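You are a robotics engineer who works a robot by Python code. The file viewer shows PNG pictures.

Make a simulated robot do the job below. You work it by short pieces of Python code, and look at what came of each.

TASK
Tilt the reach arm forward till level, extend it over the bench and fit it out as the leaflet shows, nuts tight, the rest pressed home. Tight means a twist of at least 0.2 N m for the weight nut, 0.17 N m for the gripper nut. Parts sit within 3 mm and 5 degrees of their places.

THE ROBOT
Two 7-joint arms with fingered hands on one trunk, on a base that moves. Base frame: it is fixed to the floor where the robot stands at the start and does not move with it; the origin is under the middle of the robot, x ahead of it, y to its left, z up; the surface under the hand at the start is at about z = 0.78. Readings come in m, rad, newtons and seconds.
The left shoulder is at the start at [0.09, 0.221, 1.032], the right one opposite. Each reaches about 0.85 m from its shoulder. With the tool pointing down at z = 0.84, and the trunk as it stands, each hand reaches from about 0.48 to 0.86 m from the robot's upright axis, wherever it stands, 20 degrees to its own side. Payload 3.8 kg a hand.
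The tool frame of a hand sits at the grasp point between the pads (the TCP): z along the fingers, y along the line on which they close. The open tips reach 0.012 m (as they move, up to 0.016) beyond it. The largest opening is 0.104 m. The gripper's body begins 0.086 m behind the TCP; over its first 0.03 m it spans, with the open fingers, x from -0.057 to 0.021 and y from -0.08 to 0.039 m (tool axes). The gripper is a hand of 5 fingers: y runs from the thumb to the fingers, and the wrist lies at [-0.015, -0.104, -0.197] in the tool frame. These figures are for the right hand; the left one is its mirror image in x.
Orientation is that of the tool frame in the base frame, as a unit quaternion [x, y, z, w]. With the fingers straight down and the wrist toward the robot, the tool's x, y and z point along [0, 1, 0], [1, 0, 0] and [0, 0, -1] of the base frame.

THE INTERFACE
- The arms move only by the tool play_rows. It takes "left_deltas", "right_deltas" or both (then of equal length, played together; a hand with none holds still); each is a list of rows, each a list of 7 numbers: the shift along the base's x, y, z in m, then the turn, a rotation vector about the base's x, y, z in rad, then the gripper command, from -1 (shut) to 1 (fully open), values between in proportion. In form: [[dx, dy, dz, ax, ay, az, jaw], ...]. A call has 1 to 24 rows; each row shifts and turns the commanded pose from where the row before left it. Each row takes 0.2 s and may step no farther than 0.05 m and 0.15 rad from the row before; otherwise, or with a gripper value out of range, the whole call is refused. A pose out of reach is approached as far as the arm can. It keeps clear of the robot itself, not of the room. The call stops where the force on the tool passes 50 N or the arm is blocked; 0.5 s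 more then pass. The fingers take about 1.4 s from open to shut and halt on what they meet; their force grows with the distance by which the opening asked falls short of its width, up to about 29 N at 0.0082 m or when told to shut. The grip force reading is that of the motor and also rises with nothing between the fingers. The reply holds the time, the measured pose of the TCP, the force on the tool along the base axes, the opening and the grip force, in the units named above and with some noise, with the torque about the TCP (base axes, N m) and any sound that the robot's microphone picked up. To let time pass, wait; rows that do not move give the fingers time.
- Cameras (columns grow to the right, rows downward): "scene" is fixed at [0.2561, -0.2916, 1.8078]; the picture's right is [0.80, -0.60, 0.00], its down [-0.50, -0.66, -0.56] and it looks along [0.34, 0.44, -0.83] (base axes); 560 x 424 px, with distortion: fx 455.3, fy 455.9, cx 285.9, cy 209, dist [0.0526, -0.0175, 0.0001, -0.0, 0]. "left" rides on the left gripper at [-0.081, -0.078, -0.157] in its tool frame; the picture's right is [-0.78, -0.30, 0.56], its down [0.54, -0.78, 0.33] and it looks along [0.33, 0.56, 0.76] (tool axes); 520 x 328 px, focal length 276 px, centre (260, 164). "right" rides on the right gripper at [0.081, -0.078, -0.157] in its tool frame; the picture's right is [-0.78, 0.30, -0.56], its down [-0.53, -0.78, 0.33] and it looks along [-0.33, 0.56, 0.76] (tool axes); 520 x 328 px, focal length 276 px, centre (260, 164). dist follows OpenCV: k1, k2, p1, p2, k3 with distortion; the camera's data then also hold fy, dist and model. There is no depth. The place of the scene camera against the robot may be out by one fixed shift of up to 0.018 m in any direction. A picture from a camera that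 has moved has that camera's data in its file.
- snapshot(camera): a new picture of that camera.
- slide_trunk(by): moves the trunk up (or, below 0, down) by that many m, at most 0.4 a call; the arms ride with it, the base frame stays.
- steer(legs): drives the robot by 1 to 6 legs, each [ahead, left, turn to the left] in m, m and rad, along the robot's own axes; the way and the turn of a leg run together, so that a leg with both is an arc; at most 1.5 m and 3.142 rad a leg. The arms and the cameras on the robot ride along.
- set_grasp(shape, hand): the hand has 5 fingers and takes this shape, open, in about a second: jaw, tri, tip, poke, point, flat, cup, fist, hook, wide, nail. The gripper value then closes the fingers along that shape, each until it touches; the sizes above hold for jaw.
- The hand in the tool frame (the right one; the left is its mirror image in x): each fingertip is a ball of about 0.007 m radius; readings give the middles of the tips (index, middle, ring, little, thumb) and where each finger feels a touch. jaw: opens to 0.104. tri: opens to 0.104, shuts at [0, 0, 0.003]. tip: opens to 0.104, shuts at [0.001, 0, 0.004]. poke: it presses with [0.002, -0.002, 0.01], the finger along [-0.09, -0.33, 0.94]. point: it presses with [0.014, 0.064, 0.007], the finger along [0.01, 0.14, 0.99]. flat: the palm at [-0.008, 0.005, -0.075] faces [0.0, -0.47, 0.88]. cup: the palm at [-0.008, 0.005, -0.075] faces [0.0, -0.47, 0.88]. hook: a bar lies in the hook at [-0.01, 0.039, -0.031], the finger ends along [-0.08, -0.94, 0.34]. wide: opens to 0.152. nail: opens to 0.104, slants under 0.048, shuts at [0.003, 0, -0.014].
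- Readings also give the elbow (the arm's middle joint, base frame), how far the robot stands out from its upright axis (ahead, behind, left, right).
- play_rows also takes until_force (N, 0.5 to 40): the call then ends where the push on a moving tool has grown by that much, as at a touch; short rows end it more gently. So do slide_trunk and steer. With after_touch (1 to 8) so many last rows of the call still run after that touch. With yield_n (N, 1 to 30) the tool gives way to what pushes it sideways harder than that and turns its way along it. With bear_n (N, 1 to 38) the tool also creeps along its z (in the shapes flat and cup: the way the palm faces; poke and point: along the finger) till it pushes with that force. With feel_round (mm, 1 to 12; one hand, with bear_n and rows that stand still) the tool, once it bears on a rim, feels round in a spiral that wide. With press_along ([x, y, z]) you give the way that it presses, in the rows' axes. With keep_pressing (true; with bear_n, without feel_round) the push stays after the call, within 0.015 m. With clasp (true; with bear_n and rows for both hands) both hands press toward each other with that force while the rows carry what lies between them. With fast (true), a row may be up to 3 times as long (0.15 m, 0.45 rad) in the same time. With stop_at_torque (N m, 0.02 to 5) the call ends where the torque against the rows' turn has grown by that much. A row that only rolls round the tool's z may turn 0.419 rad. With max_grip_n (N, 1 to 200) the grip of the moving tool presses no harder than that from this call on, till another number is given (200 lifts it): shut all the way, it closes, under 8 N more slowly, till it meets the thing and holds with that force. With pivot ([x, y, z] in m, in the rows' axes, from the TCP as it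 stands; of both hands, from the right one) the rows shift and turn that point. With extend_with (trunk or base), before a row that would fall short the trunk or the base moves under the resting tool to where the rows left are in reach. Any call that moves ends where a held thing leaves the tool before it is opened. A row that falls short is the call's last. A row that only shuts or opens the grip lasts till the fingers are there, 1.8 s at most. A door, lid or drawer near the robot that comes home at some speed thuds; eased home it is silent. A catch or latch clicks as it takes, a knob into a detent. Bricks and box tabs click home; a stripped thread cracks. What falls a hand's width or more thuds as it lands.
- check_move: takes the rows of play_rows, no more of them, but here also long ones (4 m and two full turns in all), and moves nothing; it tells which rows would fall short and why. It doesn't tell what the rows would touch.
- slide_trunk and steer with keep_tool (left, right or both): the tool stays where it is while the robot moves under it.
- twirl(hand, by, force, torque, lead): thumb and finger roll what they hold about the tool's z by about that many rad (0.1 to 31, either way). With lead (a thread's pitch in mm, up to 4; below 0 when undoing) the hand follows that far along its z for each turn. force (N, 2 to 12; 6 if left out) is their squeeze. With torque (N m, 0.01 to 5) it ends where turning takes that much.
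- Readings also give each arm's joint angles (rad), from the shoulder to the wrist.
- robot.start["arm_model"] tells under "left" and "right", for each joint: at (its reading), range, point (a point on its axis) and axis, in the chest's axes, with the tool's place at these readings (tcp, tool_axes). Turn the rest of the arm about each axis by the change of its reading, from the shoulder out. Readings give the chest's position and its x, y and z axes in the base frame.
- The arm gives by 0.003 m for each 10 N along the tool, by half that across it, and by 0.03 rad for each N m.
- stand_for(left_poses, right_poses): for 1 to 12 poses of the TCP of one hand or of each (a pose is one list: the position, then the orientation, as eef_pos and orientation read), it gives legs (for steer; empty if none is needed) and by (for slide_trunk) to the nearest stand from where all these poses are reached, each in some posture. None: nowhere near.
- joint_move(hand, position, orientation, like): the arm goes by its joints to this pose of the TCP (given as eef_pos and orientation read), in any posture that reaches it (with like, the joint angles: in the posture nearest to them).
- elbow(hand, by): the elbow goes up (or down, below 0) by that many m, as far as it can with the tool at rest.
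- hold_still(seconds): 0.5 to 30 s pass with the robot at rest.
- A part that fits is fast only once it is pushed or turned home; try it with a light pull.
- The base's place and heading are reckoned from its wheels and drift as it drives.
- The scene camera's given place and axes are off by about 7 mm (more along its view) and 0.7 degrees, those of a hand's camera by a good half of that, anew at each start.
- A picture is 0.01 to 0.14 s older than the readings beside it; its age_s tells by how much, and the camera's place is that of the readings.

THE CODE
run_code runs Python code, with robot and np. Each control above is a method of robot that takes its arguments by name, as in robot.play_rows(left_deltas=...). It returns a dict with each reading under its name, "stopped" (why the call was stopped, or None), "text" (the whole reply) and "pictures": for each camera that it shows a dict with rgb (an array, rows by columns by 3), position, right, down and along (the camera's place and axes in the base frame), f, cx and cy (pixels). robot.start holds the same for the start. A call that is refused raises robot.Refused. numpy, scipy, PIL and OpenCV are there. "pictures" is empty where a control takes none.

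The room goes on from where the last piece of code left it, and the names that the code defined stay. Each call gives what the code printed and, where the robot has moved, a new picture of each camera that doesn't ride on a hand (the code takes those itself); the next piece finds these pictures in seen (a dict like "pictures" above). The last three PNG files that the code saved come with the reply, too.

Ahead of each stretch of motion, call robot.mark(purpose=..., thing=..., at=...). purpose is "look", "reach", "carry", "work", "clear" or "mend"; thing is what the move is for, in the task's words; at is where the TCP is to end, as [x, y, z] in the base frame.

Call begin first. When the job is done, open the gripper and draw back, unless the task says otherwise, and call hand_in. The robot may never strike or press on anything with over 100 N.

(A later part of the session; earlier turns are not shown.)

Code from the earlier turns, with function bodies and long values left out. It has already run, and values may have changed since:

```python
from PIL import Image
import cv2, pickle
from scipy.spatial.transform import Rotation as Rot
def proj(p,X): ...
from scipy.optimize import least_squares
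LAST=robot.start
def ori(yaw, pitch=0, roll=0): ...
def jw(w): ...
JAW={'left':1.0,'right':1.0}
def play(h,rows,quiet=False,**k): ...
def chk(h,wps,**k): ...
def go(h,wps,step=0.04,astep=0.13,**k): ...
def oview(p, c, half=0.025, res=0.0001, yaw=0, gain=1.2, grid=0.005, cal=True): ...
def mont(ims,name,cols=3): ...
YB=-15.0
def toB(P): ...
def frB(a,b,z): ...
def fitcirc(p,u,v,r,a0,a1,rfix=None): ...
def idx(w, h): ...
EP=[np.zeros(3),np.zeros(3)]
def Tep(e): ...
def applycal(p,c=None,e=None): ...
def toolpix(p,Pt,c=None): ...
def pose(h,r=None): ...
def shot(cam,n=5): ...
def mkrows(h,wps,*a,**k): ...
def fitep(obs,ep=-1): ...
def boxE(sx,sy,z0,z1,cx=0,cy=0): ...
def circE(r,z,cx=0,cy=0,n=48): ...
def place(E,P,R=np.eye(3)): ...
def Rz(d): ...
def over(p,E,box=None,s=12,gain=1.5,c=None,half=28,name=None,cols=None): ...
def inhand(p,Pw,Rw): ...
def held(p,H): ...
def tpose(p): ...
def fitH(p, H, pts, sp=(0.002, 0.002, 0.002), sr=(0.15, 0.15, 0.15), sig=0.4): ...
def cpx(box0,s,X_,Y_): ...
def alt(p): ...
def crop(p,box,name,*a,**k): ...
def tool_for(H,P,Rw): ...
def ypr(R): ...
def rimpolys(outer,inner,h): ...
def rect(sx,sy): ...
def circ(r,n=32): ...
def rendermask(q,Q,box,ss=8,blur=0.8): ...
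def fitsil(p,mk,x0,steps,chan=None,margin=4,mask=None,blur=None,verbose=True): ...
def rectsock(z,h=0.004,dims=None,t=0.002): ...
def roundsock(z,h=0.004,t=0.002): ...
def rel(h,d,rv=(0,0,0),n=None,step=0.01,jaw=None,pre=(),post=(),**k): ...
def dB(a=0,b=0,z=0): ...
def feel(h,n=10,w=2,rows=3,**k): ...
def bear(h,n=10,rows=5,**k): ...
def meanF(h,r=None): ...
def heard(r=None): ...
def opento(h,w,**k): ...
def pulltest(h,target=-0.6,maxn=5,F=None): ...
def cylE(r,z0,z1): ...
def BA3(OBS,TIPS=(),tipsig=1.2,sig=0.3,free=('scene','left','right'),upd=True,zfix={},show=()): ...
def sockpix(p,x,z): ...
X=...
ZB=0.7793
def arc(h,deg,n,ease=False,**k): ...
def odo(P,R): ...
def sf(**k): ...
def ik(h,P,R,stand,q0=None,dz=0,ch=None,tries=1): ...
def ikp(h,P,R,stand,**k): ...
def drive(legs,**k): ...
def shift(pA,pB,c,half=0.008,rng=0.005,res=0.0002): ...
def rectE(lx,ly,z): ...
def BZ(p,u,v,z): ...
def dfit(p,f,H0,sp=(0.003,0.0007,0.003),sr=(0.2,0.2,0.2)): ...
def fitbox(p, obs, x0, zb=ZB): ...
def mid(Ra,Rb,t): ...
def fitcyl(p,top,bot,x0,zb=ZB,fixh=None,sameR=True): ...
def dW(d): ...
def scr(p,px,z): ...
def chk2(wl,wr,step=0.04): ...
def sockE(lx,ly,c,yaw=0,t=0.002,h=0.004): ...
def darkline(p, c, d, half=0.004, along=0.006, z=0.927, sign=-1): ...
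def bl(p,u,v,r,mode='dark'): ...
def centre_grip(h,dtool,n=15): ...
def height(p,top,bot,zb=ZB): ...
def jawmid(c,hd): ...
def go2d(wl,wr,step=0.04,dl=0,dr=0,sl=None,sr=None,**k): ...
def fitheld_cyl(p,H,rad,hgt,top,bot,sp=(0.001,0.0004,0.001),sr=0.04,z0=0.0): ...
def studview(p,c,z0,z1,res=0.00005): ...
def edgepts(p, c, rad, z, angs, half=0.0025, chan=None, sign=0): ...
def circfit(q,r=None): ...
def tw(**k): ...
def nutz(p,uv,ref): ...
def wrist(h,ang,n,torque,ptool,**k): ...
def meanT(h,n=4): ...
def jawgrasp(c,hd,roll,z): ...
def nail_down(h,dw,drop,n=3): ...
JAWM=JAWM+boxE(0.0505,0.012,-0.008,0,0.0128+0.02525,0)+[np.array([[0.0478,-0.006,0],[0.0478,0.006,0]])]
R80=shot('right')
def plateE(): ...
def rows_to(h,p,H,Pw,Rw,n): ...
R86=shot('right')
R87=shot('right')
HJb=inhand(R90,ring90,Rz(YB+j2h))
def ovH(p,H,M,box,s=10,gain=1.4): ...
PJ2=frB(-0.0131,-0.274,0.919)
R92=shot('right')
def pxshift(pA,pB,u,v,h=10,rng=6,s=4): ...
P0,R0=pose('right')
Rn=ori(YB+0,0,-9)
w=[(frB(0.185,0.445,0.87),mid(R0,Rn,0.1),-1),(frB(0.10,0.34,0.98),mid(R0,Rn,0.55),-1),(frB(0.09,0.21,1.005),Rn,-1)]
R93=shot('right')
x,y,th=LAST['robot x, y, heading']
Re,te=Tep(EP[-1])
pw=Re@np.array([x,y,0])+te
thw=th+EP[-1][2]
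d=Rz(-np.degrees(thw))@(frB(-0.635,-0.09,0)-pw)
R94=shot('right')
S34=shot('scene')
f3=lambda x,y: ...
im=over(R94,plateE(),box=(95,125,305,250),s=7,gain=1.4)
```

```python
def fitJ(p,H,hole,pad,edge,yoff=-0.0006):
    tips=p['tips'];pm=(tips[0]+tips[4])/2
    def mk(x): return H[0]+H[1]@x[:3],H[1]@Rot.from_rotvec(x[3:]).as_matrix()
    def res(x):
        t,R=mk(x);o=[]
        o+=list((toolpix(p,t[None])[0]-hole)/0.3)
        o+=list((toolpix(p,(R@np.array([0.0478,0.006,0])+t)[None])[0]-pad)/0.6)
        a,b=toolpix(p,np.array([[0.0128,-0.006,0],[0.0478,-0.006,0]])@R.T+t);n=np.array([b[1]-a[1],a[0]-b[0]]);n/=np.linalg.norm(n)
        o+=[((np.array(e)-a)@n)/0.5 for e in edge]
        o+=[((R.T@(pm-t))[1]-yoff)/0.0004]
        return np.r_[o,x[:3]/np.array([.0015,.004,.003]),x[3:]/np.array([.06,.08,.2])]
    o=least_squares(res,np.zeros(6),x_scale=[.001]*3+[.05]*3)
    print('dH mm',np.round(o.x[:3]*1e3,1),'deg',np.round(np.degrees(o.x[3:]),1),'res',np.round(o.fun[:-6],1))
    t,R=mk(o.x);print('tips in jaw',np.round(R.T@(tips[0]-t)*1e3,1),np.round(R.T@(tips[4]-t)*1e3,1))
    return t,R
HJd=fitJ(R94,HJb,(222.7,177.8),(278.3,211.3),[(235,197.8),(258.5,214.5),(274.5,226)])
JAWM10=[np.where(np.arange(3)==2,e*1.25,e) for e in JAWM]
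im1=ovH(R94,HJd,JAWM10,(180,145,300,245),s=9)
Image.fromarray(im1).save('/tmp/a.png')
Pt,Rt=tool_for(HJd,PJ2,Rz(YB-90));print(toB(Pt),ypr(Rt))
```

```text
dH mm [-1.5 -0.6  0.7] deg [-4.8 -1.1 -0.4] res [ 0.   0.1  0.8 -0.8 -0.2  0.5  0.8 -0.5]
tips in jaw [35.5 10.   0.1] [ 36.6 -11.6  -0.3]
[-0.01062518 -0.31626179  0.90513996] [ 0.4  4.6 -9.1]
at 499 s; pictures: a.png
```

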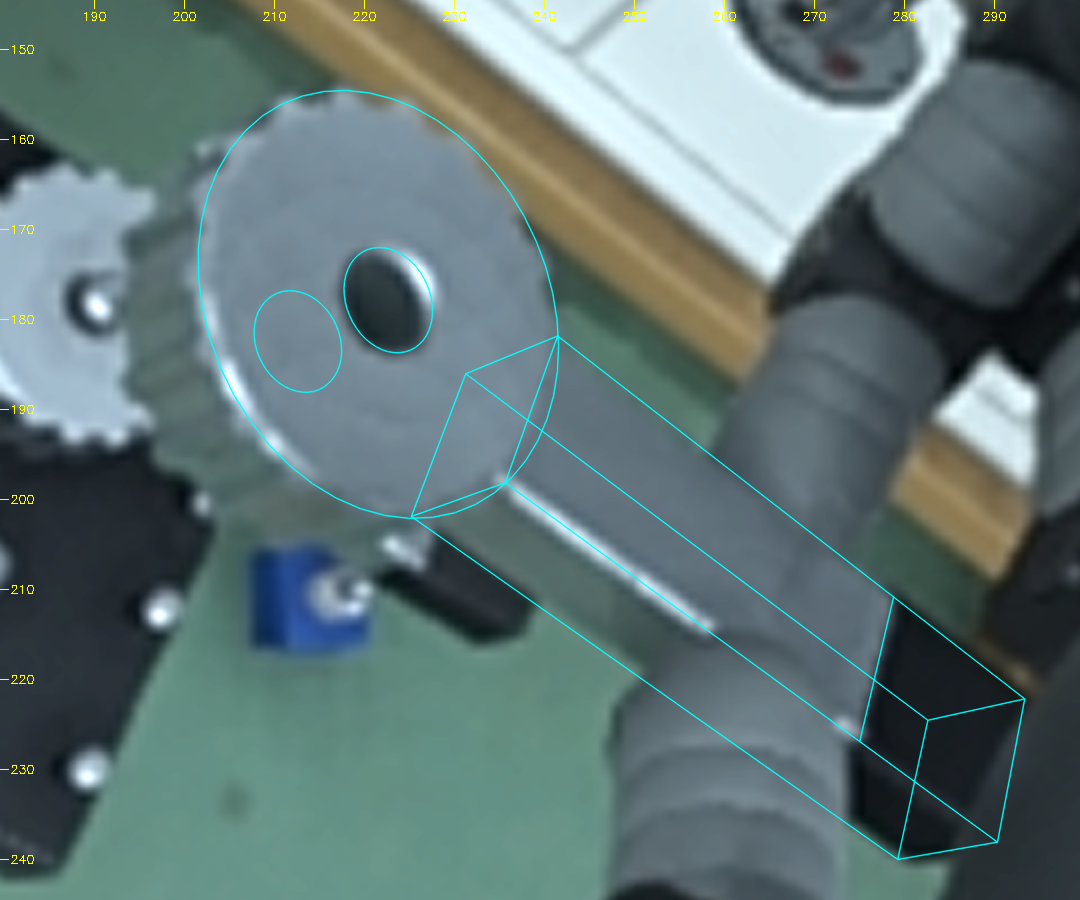

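```python
robot.mark(purpose='carry',thing='grey jaw',at=[float(v) for v in Pt])
rows=rows_to('right',R94,HJd,frB(-0.0131,-0.274,0.938),Rz(YB-90),5)
r=play('right',rows)
R95=shot('right')
print(pxshift(R94,R95,222,178,8,rng=12))
Pw,Rw=held(R95,HJd);print(toB(Pw),np.round(np.degrees(Rot.from_matrix(Rz(YB-90).T@Rw).as_rotvec()),1))
im=over(R95,plateE()+[e@Rw.T+Pw for e in JAWM],box=(130,100,320,260),s=6,gain=1.5)
Image.fromarray(im).save('/tmp/a.png')
```

```text
right p [ 0.6668 -0.0131  0.9242] F [-0.8, 0.4, -0.8] T [-0.02, 0.0, -0.01] w 0.0058 gf 12.0 q [1.962, 0.951, -1.496, 1.81, 1.031, -1.34, 0.836]
stopped: None | time_s: 500.5 | right_touch: [[0.0008, 0.004, -0.0095], -, -, -, [0.0016, -0.0079, -0.011]] | right joints allow a turn about the tool's z of: [2.269, -2.269]
(np.float64(-0.5), np.float64(1.0), 0.98)
[-0.01155312 -0.27507684  0.93771749] [-0.2 -0.1  0. ]
at 500 s; pictures: scene, a.png
```

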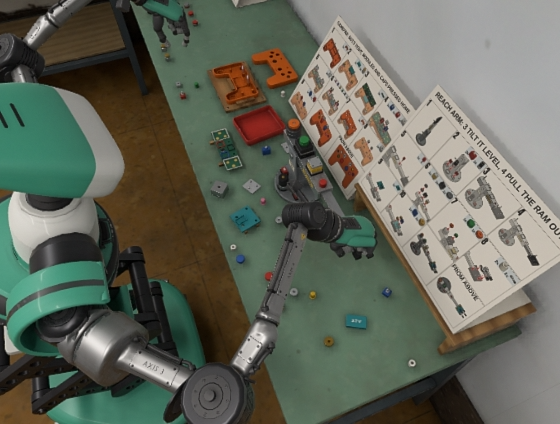

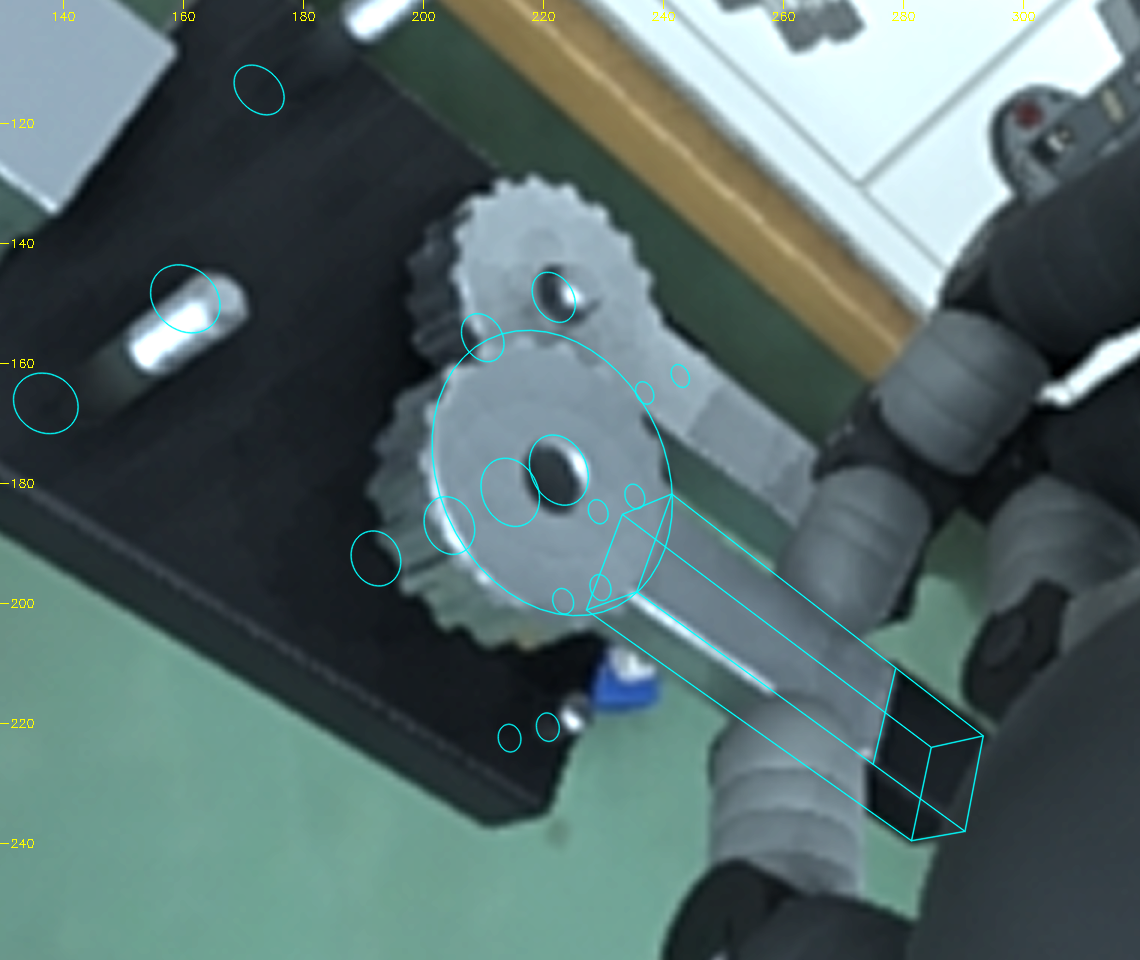

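```python
names=['stR','stF','pgR','pgF','gp3','gp4']
def tiles(pics,names,h=12,s=9,gain=1.3):
    rows=[]
    for nm,p in pics:
        q=applycal(p);row=[]
        for k in names:
            u,v=proj(q,X[k]);u=int(round(u));v=int(round(v))
            if not(h<u<520-h and h<v<328-h): row.append(np.zeros((2*h*s,2*h*s,3),np.uint8));continue
            im=cv2.resize(np.clip(p['rgbf'][v-h:v+h,u-h:u+h]*gain,0,255).astype(np.uint8),None,fx=s,fy=s,interpolation=cv2.INTER_CUBIC)
            for i in range(-h,h):
                if (u+i)%5==0: x=int((i+h+0.5)*s);cv2.line(im,(x,0),(x,5),(255,255,0),1);cv2.putText(im,str(u+i),(x-10,15),0,0.33,(255,255,0),1)
                if (v+i)%5==0: y=int((i+h+0.5)*s);cv2.line(im,(0,y),(5,y),(255,255,0),1);cv2.putText(im,str(v+i),(6,y+4),0,0.33,(255,255,0),1)
            uv=(proj(q,X[k])-[u-h,v-h]+0.5)*s-0.5;cv2.drawMarker(im,(int(uv[0]),int(uv[1])),(255,0,255),0,8)
            cv2.putText(im,nm+' '+k,(2*h*s-75,2*h*s-5),0,0.4,(0,255,255),1);im[:,-1]=255;im[-1]=255
            row.append(im)
        rows.append(np.concatenate(row,1))
    return np.concatenate(rows,0)
Image.fromarray(tiles([('R80',R80),('R86',R86),('R87',R87),('R94',R94),('R95',R95)],names)).save('/tmp/a.png')
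```

```text
at 500 s; pictures: a.png
```

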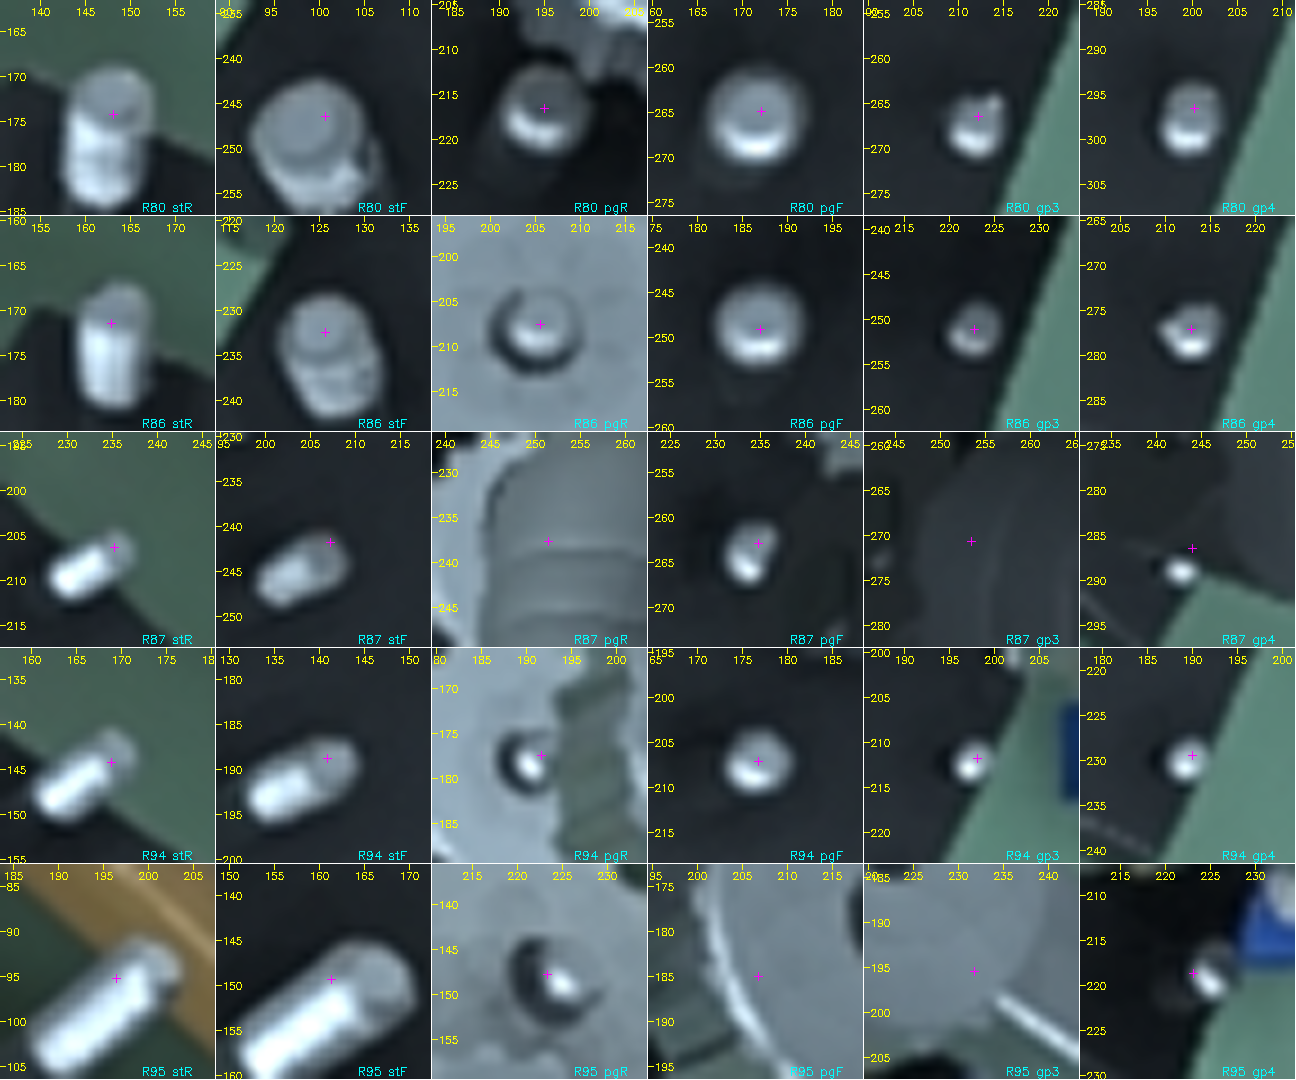

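```python
OB=[(R80,dict(stR=(147.8,172.6),stF=(99.6,247.4),pgR=(195.2,215.7),pgF=(171.5,264.6),gp3=(212.5,266.6),gp4=(200,296.5))),
(R86,dict(stR=(163.5,170.2),stF=(125.8,232.3),pgR=(205.7,206.7),pgF=(187,248.5),gp3=(223,250.3),gp4=(213.2,276.7))),
(R87,dict(stR=(235.2,207),stF=(206.5,243.7),pgF=(235,262.5))),
(R94,dict(stR=(169.3,143.2),stF=(141.3,189.2),pgR=(191.3,177.5),pgF=(177,207),gp3=(198.2,211.7),gp4=(189.8,229.2))),
(R95,dict(stR=(200,94.3),stF=(165.5,149.3),pgR=(225.3,147.8),gp4=(225.5,217.7)))]
def nudge(q,x):
    q=dict(q);q['position']=q['position']+x[:3];R_=Rot.from_rotvec(x[3:]).as_matrix()
    for k in('right','down','along'): q[k]=R_@q[k]
    return q
def bundle(OB,names,ref=-1,sp=0.001,sr=0.004):
    n=len(names);X0=np.array([X[k] for k in names]);qs=[applycal(p) for p,_ in OB];eps=sorted(set(p['ep'] for p,_ in OB))
    def res(x):
        L=X0+x[:3*n].reshape(n,3);o=[]
        for i,(p,ob) in enumerate(OB):
            d=x[3*n+6*i:3*n+6*i+6].copy();o+=list(d[:3]/(sp if i!=ref%len(OB) else 1e-5))+list(d[3:]/(sr))
            e=x[3*n+6*len(OB)+6*eps.index(p['ep']):][:6]
            q=nudge(qs[i],d)
            for k,uv in ob.items():
                Lk=L[names.index(k)];c=X0.mean(0);Lk=c+Rot.from_rotvec(e[3:]).as_matrix()@(Lk-c)+e[:3]
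                o+=list((proj(q,Lk)-uv)/0.35)
        for j,ep in enumerate(eps):
            e=x[3*n+6*len(OB)+6*j:][:6]; o+=list(e/(np.array([.004,.004,.002,.003,.003,.01]) if ep!=OB[ref][0]['ep'] else 1e-6))
        return np.array(o+list(x[:3*n]/0.01))
    o=least_squares(res,np.zeros(3*n+6*len(OB)+6*len(eps)),x_scale=0.001)
    L=X0+o.x[:3*n].reshape(n,3);C=np.linalg.inv(o.jac.T@o.jac)
    for i,k in enumerate(names): print(k,np.round(toB(L[i])*1000,1),np.round(np.sqrt(np.diag(C)[3*i:3*i+3])*1000,1))
    print('cost',o.cost,np.round(o.x[3*n:].reshape(-1,6)*1000,1))
    return dict(zip(names,L))
LB=bundle(OB,names)
HJe=fitJ(R95,HJd,(222.3,178.7),(278.5,211.0),[(235,198.3),(258.3,214.3),(274,225.5)])
Pw,Rw=held(R95,HJe);print(toB(Pw),np.round(np.degrees(Rot.from_matrix(Rz(YB-90).T@Rw).as_rotvec()),1))
```

```text
stR [  25.7 -238.8  939.2] [1.3 0.8 1.6]
stF [ -20.  -238.8  939.5] [0.9 0.7 1.6]
pgR [  18.6 -274.3  924.7] [1.2 1.1 1.8]
pgF [ -12.9 -274.1  927.1] [0.9 1.  1.9]
gp3 [  -4.  -297.1  919.8] [1.  1.3 2.2]
gp4 [ -21.6 -297.   918.9] [0.8 1.2 1.9]
cost 11.926308269668807 [[ 0.  -0.1 -0.7  0.2  0.8  0.5]
 [-0.4  0.2 -0.1  0.1  0.1  1.2]
 [ 0.4 -0.1  0.7 -0.5 -1.1 -1.9]
 [ 0.3 -0.7 -0.2 -2.6 -1.2 -0.3]
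 [-0.   0.   0.   0.8  0.1  1.3]
 [-0.8  0.8  0.4 -0.6 -0.4  5. ]
 [ 0.  -0.   0.   0.   0.  -0. ]]
dH mm [-0.  -0.7 -0. ] deg [-2.2 -0.3  0.8] res [ 0.  -0.   0.3 -0.5 -0.2  0.5  0.2 -0.1]
tips in jaw [35.7 10.2  0.3] [ 36.4 -11.4  -0.9]
[-0.01220321 -0.27506066  0.93770279] [-2.4 -0.4  0.8]
at 500 s; pictures: none, as the robot has not moved
```

```python
X.update(LB)
rows=[[*map(float,dW(dB(-0.0007,0.001,0))),0,0,0,-1],[*map(float,dW(dB(0.0004,-0.0005,-0.002))),0,0,0,-1],[*map(float,dW(dB(0.0004,-0.0005,-0.002))),0,0,0,-1]]
r=play('right',rows)
R96=shot('right')
print(pxshift(R95,R96,222,178,8,rng=12),pxshift(R95,R96,281,216,7))
Pw,Rw=held(R96,HJe);print(toB(Pw),np.round(np.degrees(Rot.from_matrix(Rz(YB-90).T@Rw).as_rotvec()),1))
def circ(c,r): 
    t=np.linspace(0,2*np.pi,40);return np.array(c)+np.c_[r*np.cos(t),r*np.sin(t),0*t]
def PE(): return [circ(X[k],0.003 if k[0]!='g' else 0.0015) for k in names]
im=over(R96,PE()+[e@Rw.T+Pw for e in JAWM10],box=(130,100,320,260),s=6,gain=1.5)
Image.fromarray(im).save('/tmp/a.png')
```

```text
right p [ 0.6682 -0.0113  0.9205] F [0.4, 0.3, -0.4] T [0.03, -0.01, 0.0] w 0.0058 gf 12.1 q [1.969, 0.949, -1.522, 1.806, 1.031, -1.325, 0.846]
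stopped: None | time_s: 501.4 | right_touch: [[0.0011, 0.0037, -0.0101], -, -, -, [0.0004, -0.0081, -0.0114]] | right joints allow a turn about the tool's z of: [2.443, -2.269]
(np.float64(0.5), np.float64(0.75), 0.98) (np.float64(0.25), np.float64(0.0), 1.0)
[-0.01229881 -0.27453418  0.93451925] [-2.4 -0.4  0.7]
at 501 s; pictures: scene, a.png
```

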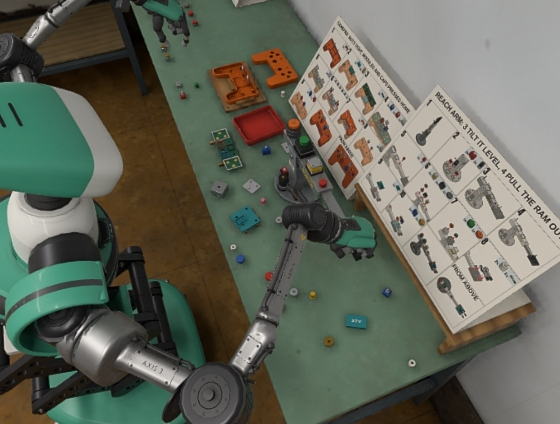

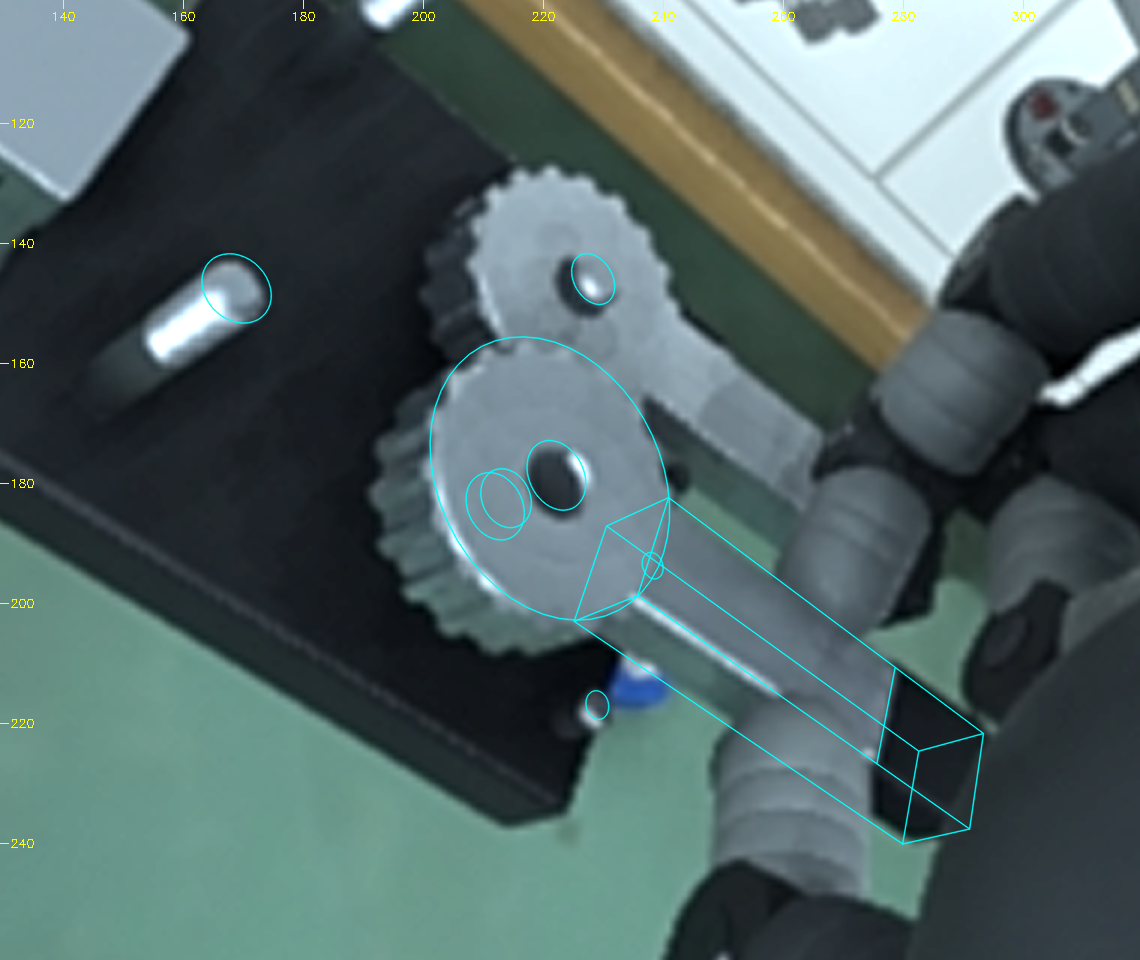

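```python
r=play('right',[[0,0,-0.0015,0,0,0,-1]]*2)
R97=shot('right')
print(pxshift(R95,R97,222,178,8,rng=12),pxshift(R95,R97,281,216,7))
Pw,Rw=held(R97,HJe);print(toB(Pw),np.round(np.degrees(Rot.from_matrix(Rz(YB-90).T@Rw).as_rotvec()),1))
im=over(R97,PE()+[e@Rw.T+Pw for e in JAWM10],box=(130,100,320,260),s=6,gain=1.5)
Image.fromarray(im).save('/tmp/a.png')
```

```text
right p [ 0.6671 -0.0113  0.9174] F [0.6, -0.5, -0.8] T [0.01, -0.01, 0.04] w 0.0058 gf 11.3 q [1.965, 0.953, -1.524, 1.812, 1.026, -1.321, 0.85]
stopped: None | time_s: 502.0 | right_touch: [[-0.0005, 0.0033, -0.0109], -, -, -, [0.0017, -0.0081, -0.0121]] | right joints allow a turn about the tool's z of: [2.443, -2.269]
(np.float64(0.75), np.float64(0.25), 0.99) (np.float64(0.0), np.float64(0.0), 1.0)
[-0.01364057 -0.27416314  0.9318998 ] [-2.4 -0.4  0.8]
at 502 s; pictures: scene, a.png
```

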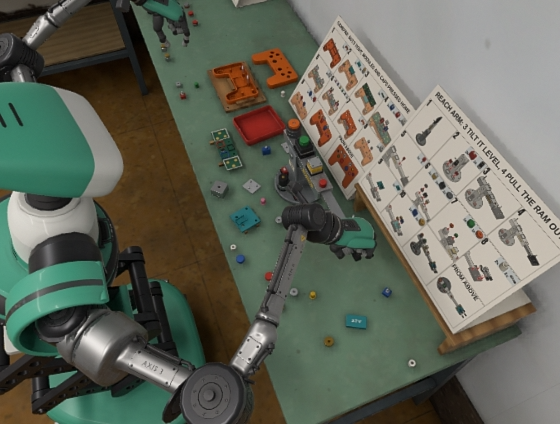

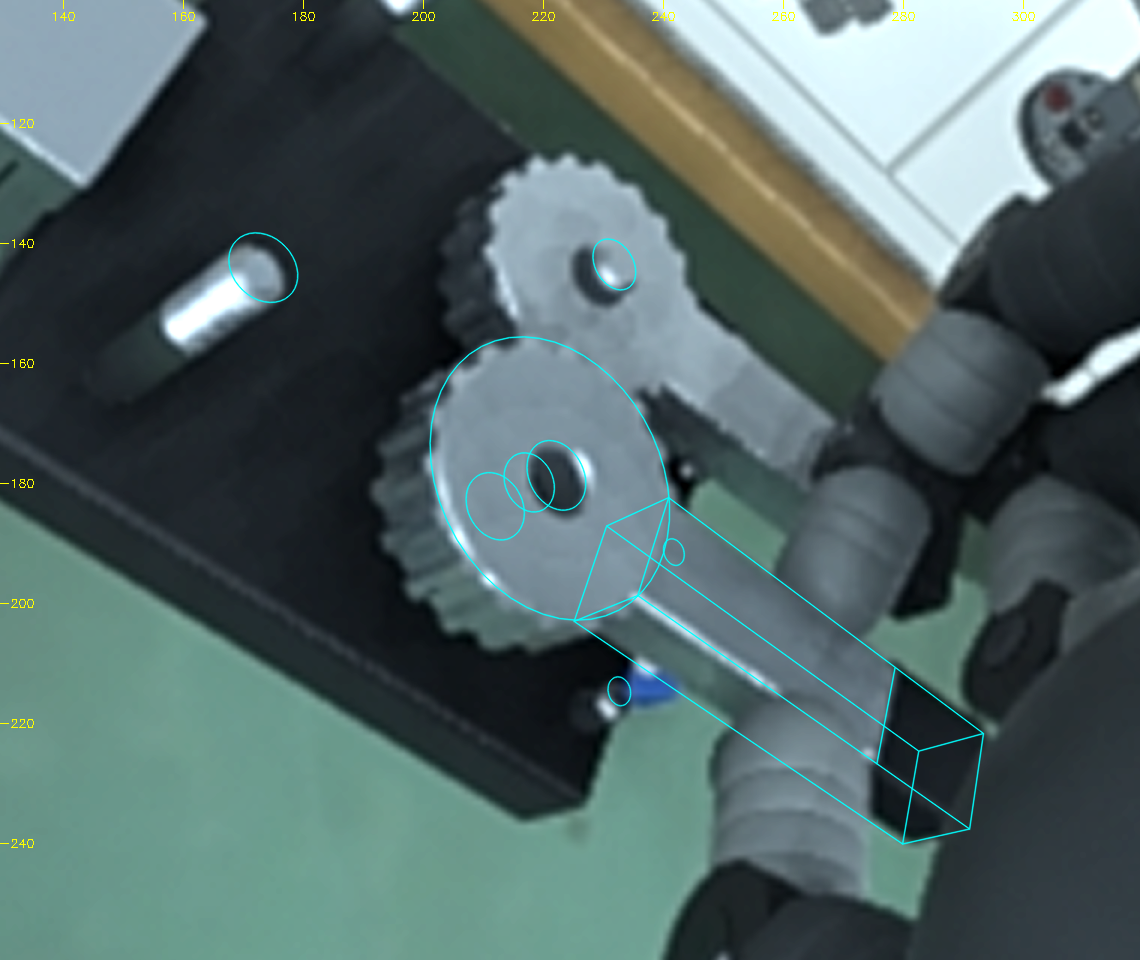

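```python
r=play('right',[[0,0,-0.00175,0,0,0,-1]]*4,until_force=3)
R98=shot('right')
print(pxshift(R95,R98,222,178,8,rng=12),pxshift(R95,R98,281,216,7))
Pw,Rw=held(R98,HJe);print(toB(Pw),np.round(np.degrees(Rot.from_matrix(Rz(YB-90).T@Rw).as_rotvec()),1))
im=over(R98,PE()+[e@Rw.T+Pw for e in JAWM10],box=(130,100,320,260),s=6,gain=1.5)
Image.fromarray(im).save('/tmp/a.png')
```

```text
right p [ 0.6675 -0.0121  0.9112] F [0.3, 1.5, 2.9] T [0.01, -0.08, -0.03] w 0.0058 gf 12.5 q [1.951, 0.956, -1.527, 1.817, 1.012, -1.311, 0.859]
stopped: None | time_s: 503.3 | right_touch: [[0.0016, 0.0035, -0.0099], -, -, -, [0.0011, -0.0088, -0.0116]] | right joints allow a turn about the tool's z of: [2.443, -2.269]
(np.float64(-1.75), np.float64(-6.25), 0.36) (np.float64(0.25), np.float64(0.0), 1.0)
[-0.01264219 -0.27508529  0.92503426] [-2.1 -0.3  0.7]
at 504 s; pictures: scene, a.png
```

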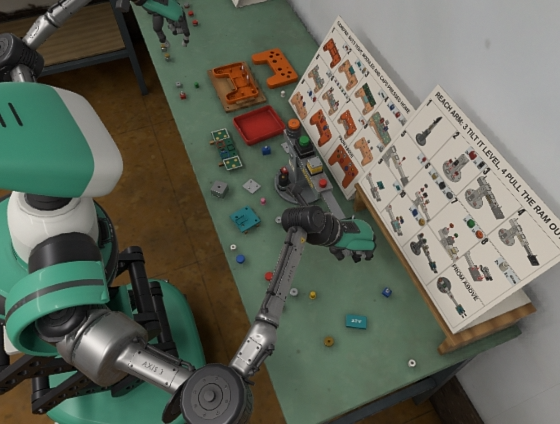

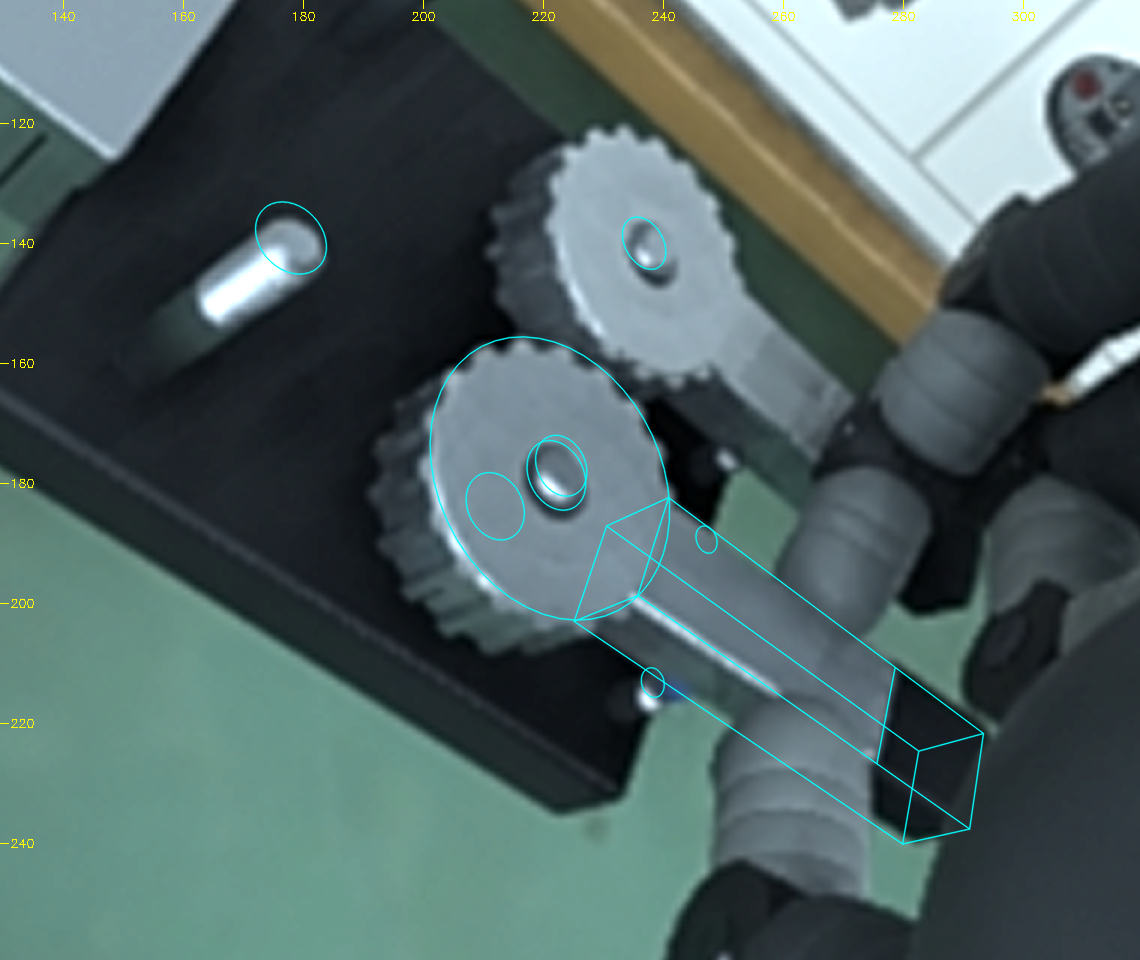

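```python
robot.mark(purpose='clear',thing='grey jaw',at=[float(v) for v in frB(-0.012,-0.318,0.945)])
r=play('right',[[0,0,0.002,0,0,0,-1],[*map(float,dW(dB(-0.0007,0,0.0005))),0,0,0,jw(0.015)],[0,0,0,0,0,0,jw(0.015)]])
R99=shot('right')
im=over(R99,PE(),box=(130,100,320,260),s=6,gain=1.5)
Image.fromarray(im).save('/tmp/a.png')
```

```text
right p [ 0.6674 -0.0112  0.913 ] F [-0.5, -0.6, 0.0] T [0.01, 0.0, 0.0] w 0.0155 gf 0.1 q [1.953, 0.955, -1.524, 1.817, 1.016, -1.316, 0.857]
stopped: None | time_s: 505.2 | right joints allow a turn about the tool's z of: [2.443, -2.269]
at 505 s; pictures: scene, a.png
```

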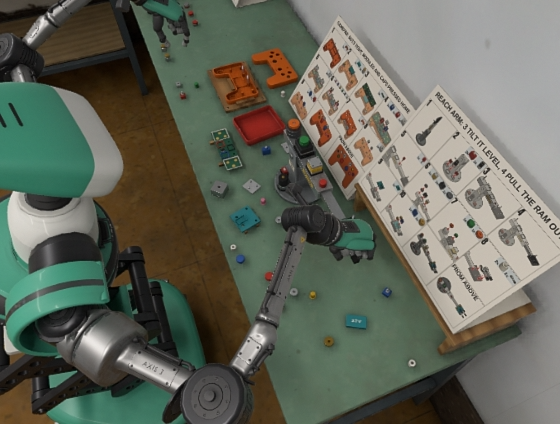

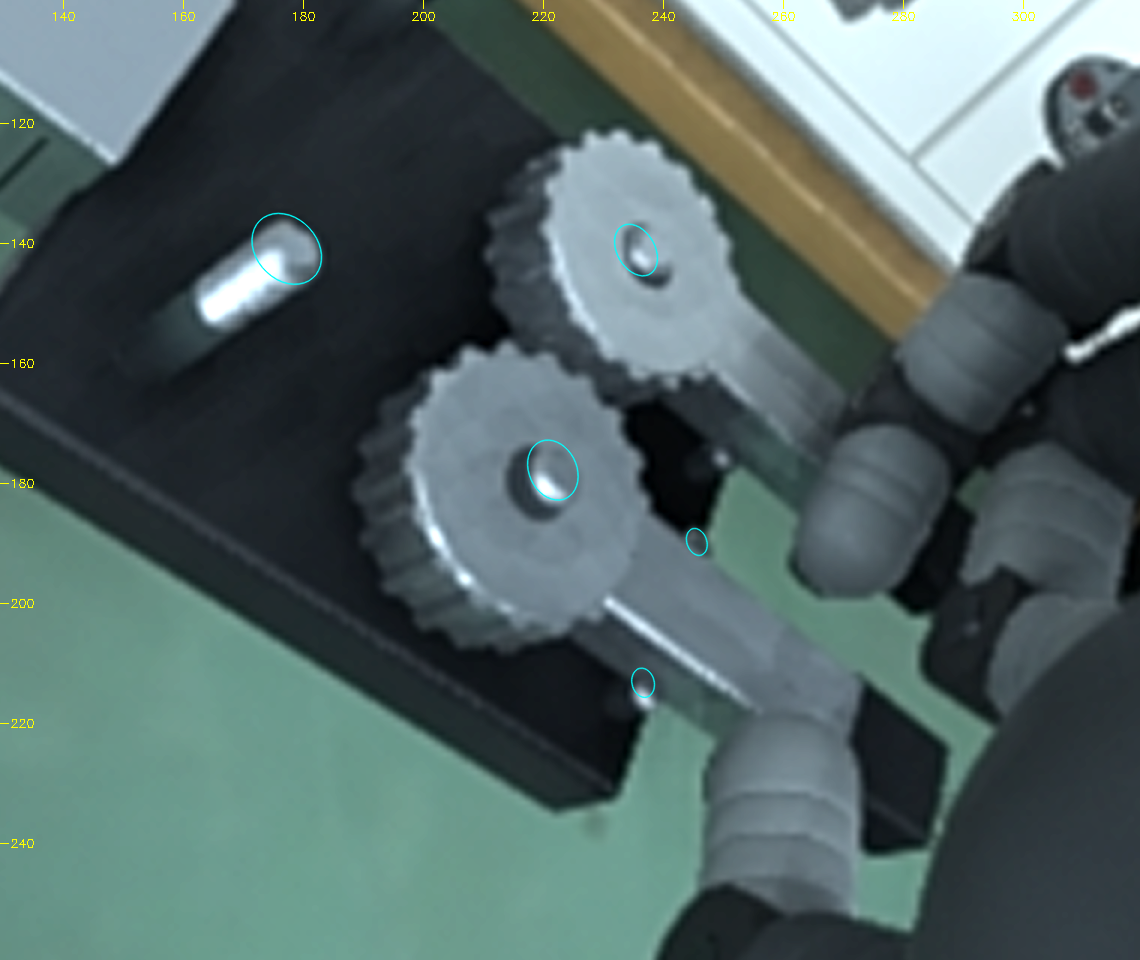

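```python
r=play('right',[[0,0,0.008,0,0,0,JAW['right']],[0,0,0.012,0,0,0,JAW['right']],[0,0,0.012,0,0,0,JAW['right']]])
R100=shot('right')
Ej=[e@Rz(YB-90).T+np.array([*X[k][:2],0.921]) for k in('pgR','pgF') for e in JAWM10]
im=over(R100,PE(),box=(130,100,320,260),s=5,gain=1.5)
im2=over(R100,Ej,box=(130,100,320,260),s=5,gain=1.5)
mont([im,im2],'/tmp/a.png')
```

```text
right p [ 0.6674 -0.0116  0.9447] F [0.6, -0.1, 0.5] T [-0.01, -0.03, -0.03] w 0.0154 gf 0.0 q [1.993, 0.942, -1.482, 1.792, 1.063, -1.368, 0.813]
stopped: None | time_s: 506.2 | right joints allow a turn about the tool's z of: [2.269, -2.269]
at 506 s; pictures: scene, a.png
```

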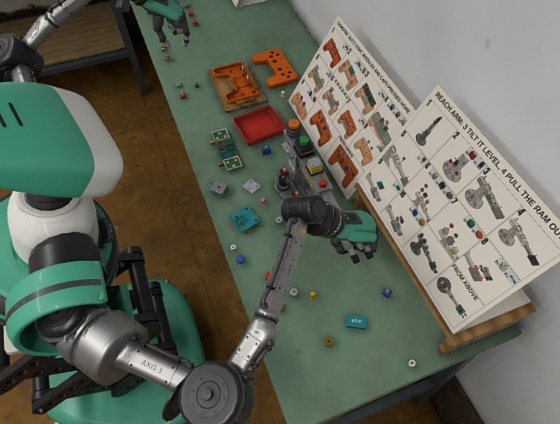

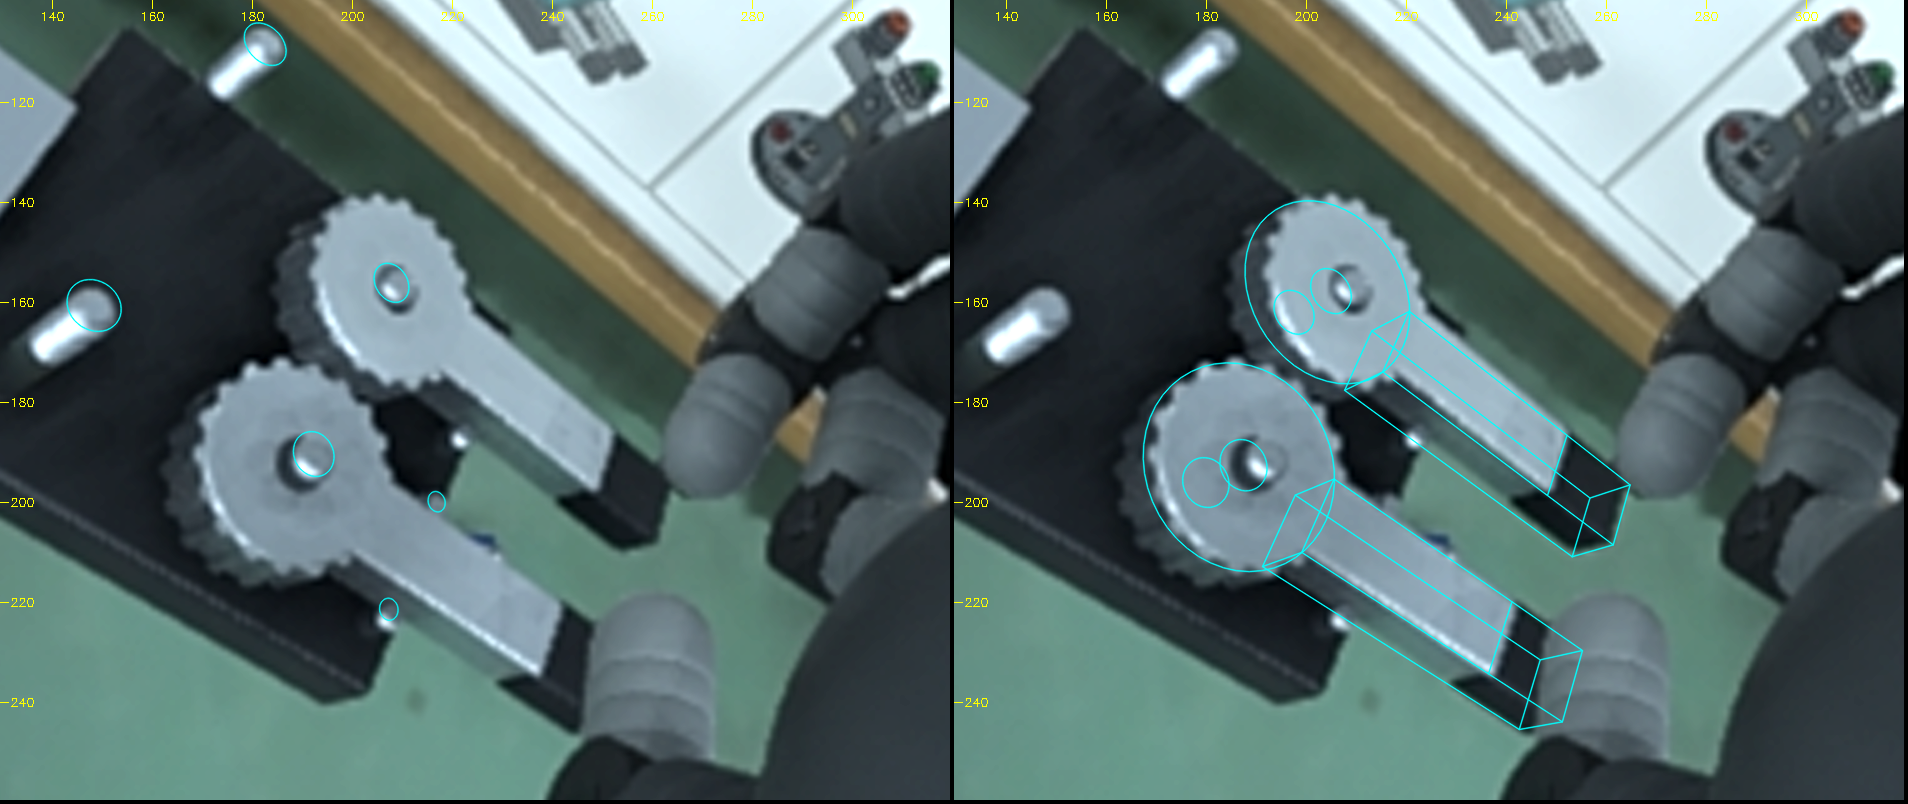

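```python
t,R_=tpose(R100);tips=R100['tips']
ti,tt=t+R_@tips[0],t+R_@tips[4];print(toB(ti),toB(tt))
# level the two tips with a small pitch change
y_,p_,r_=ypr(R_)
for pp in (0,2,4.6):
    Rn=ori(YB+0.5,pp,-7);print(pp,np.round(Rn@(tips[0]-tips[4])*1000,1))
Rn=ori(YB+0.5,-1.0,-7);print(np.round(Rn@(tips[0]-tips[4])*1000,1))
```

```text
[ 0.00423277 -0.31253878  0.95927954] [-0.02697592 -0.31333946  0.95820874]
0 [30.4 -7.2 -1.4]
2 [30.4 -7.2 -0.3]
4.6 [30.4 -7.2  1.1]
[30.3 -7.2 -1.9]
at 506 s; pictures: none, as the robot has not moved
```

```python
Rn=ori(YB+0,2,-7);pm=(tips[0]+tips[4])/2
Pp=frB(0.0028,-0.2630,0.9375)-Rn@pm
robot.mark(purpose='work',thing='grey jaws',at=[float(v) for v in Pp-[0,0,0.009]])
go('right',[(Pp+dB(0,-0.012,0.012),Rn,JAW['right']),(Pp,Rn,JAW['right'])],step=0.02)
R101=shot('right')
r=play('right',[[0,0,-0.002,0,0,0,JAW['right']]]*7,until_force=5)
R102=shot('right')
t,R_=tpose(R102);tips2=R102['tips'];print(toB(t+R_@tips2[0]),toB(t+R_@tips2[4]))
im=over(R101,PE(),box=(170,120,340,280),s=5,gain=1.5)
im2=over(R102,PE(),box=(170,120,340,280),s=5,gain=1.5)
mont([im,im2],'/tmp/a.png')
```

```text
right p [0.6926 0.0352 0.9231] F [0.6, 0.3, -0.2] T [-0.01, 0.02, -0.03] w 0.0154 gf 0.0 q [1.967, 0.789, -1.506, 1.691, 1.072, -1.368, 0.885]
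stopped: None | time_s: 507.7 | right joints allow a turn about the tool's z of: [2.094, -2.094]
right p [0.693  0.034  0.9168] F [0.6, -0.9, 0.7] T [0.0, 0.0, 0.01] w 0.0154 gf 0.1 q [1.953, 0.791, -1.508, 1.696, 1.059, -1.361, 0.892]
stopped: stopped in row 7 (right hand): the force on the tool changed by as much as was asked; the commanded pose now lies on the row's line, as far along as the tool got | time_s: 509.5 | right_touch: [[0.0038, 0.0152, -0.0073], -, -, -, -] | right joints allow a turn about the tool's z of: [2.094, -2.094] | stopped in row 7 (right hand): the force on the tool changed by as much as was asked; the commanded pose now lies on the row's line, as far along as the tool got
[ 0.01739051 -0.25974666  0.92912032] [-0.01286997 -0.25994112  0.93061203]
at 510 s; pictures: scene, a.png
```

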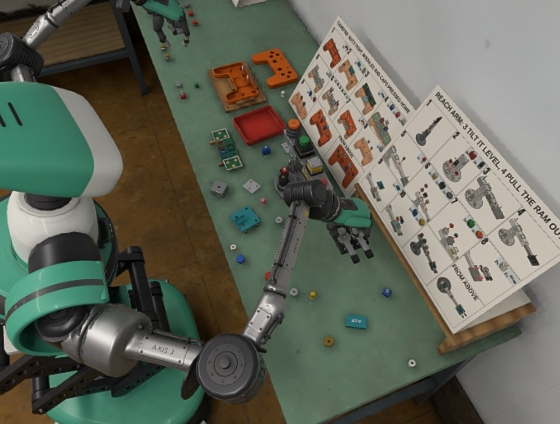

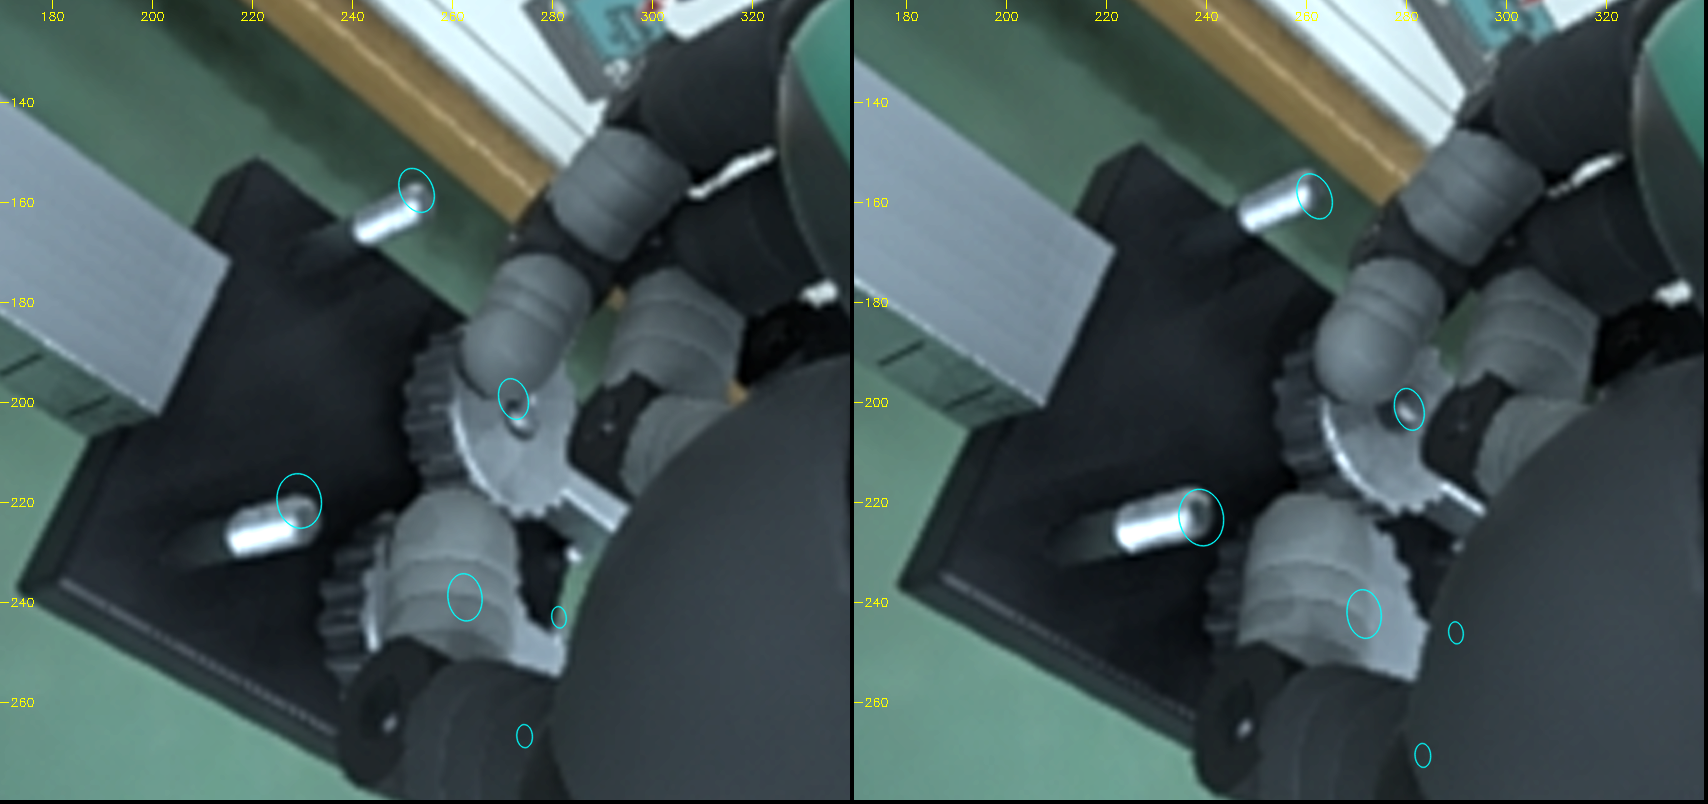

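```python
S35=shot('scene')
im1=oview(S34,frB(-0.17,-0.13,ZB+0.01),half=0.14,res=0.0004,yaw=YB,gain=1.5,grid=0.02)
im2=oview(S35,frB(0.0,-0.48,ZB+0.01),half=0.14,res=0.0004,yaw=YB,gain=1.5,grid=0.02)
mont([im1,im2],'/tmp/a.png')
for h in('left','right'): print(toB(pose(h)[0]),ypr(pose(h)[1]))
```

```text
[-0.20125542  0.42450056  1.0003    ] [-15.6   0.    0.3]
[ 0.00246348 -0.2668392   0.9168    ] [-0.   1.9 -7.2]
at 510 s; pictures: a.png
```

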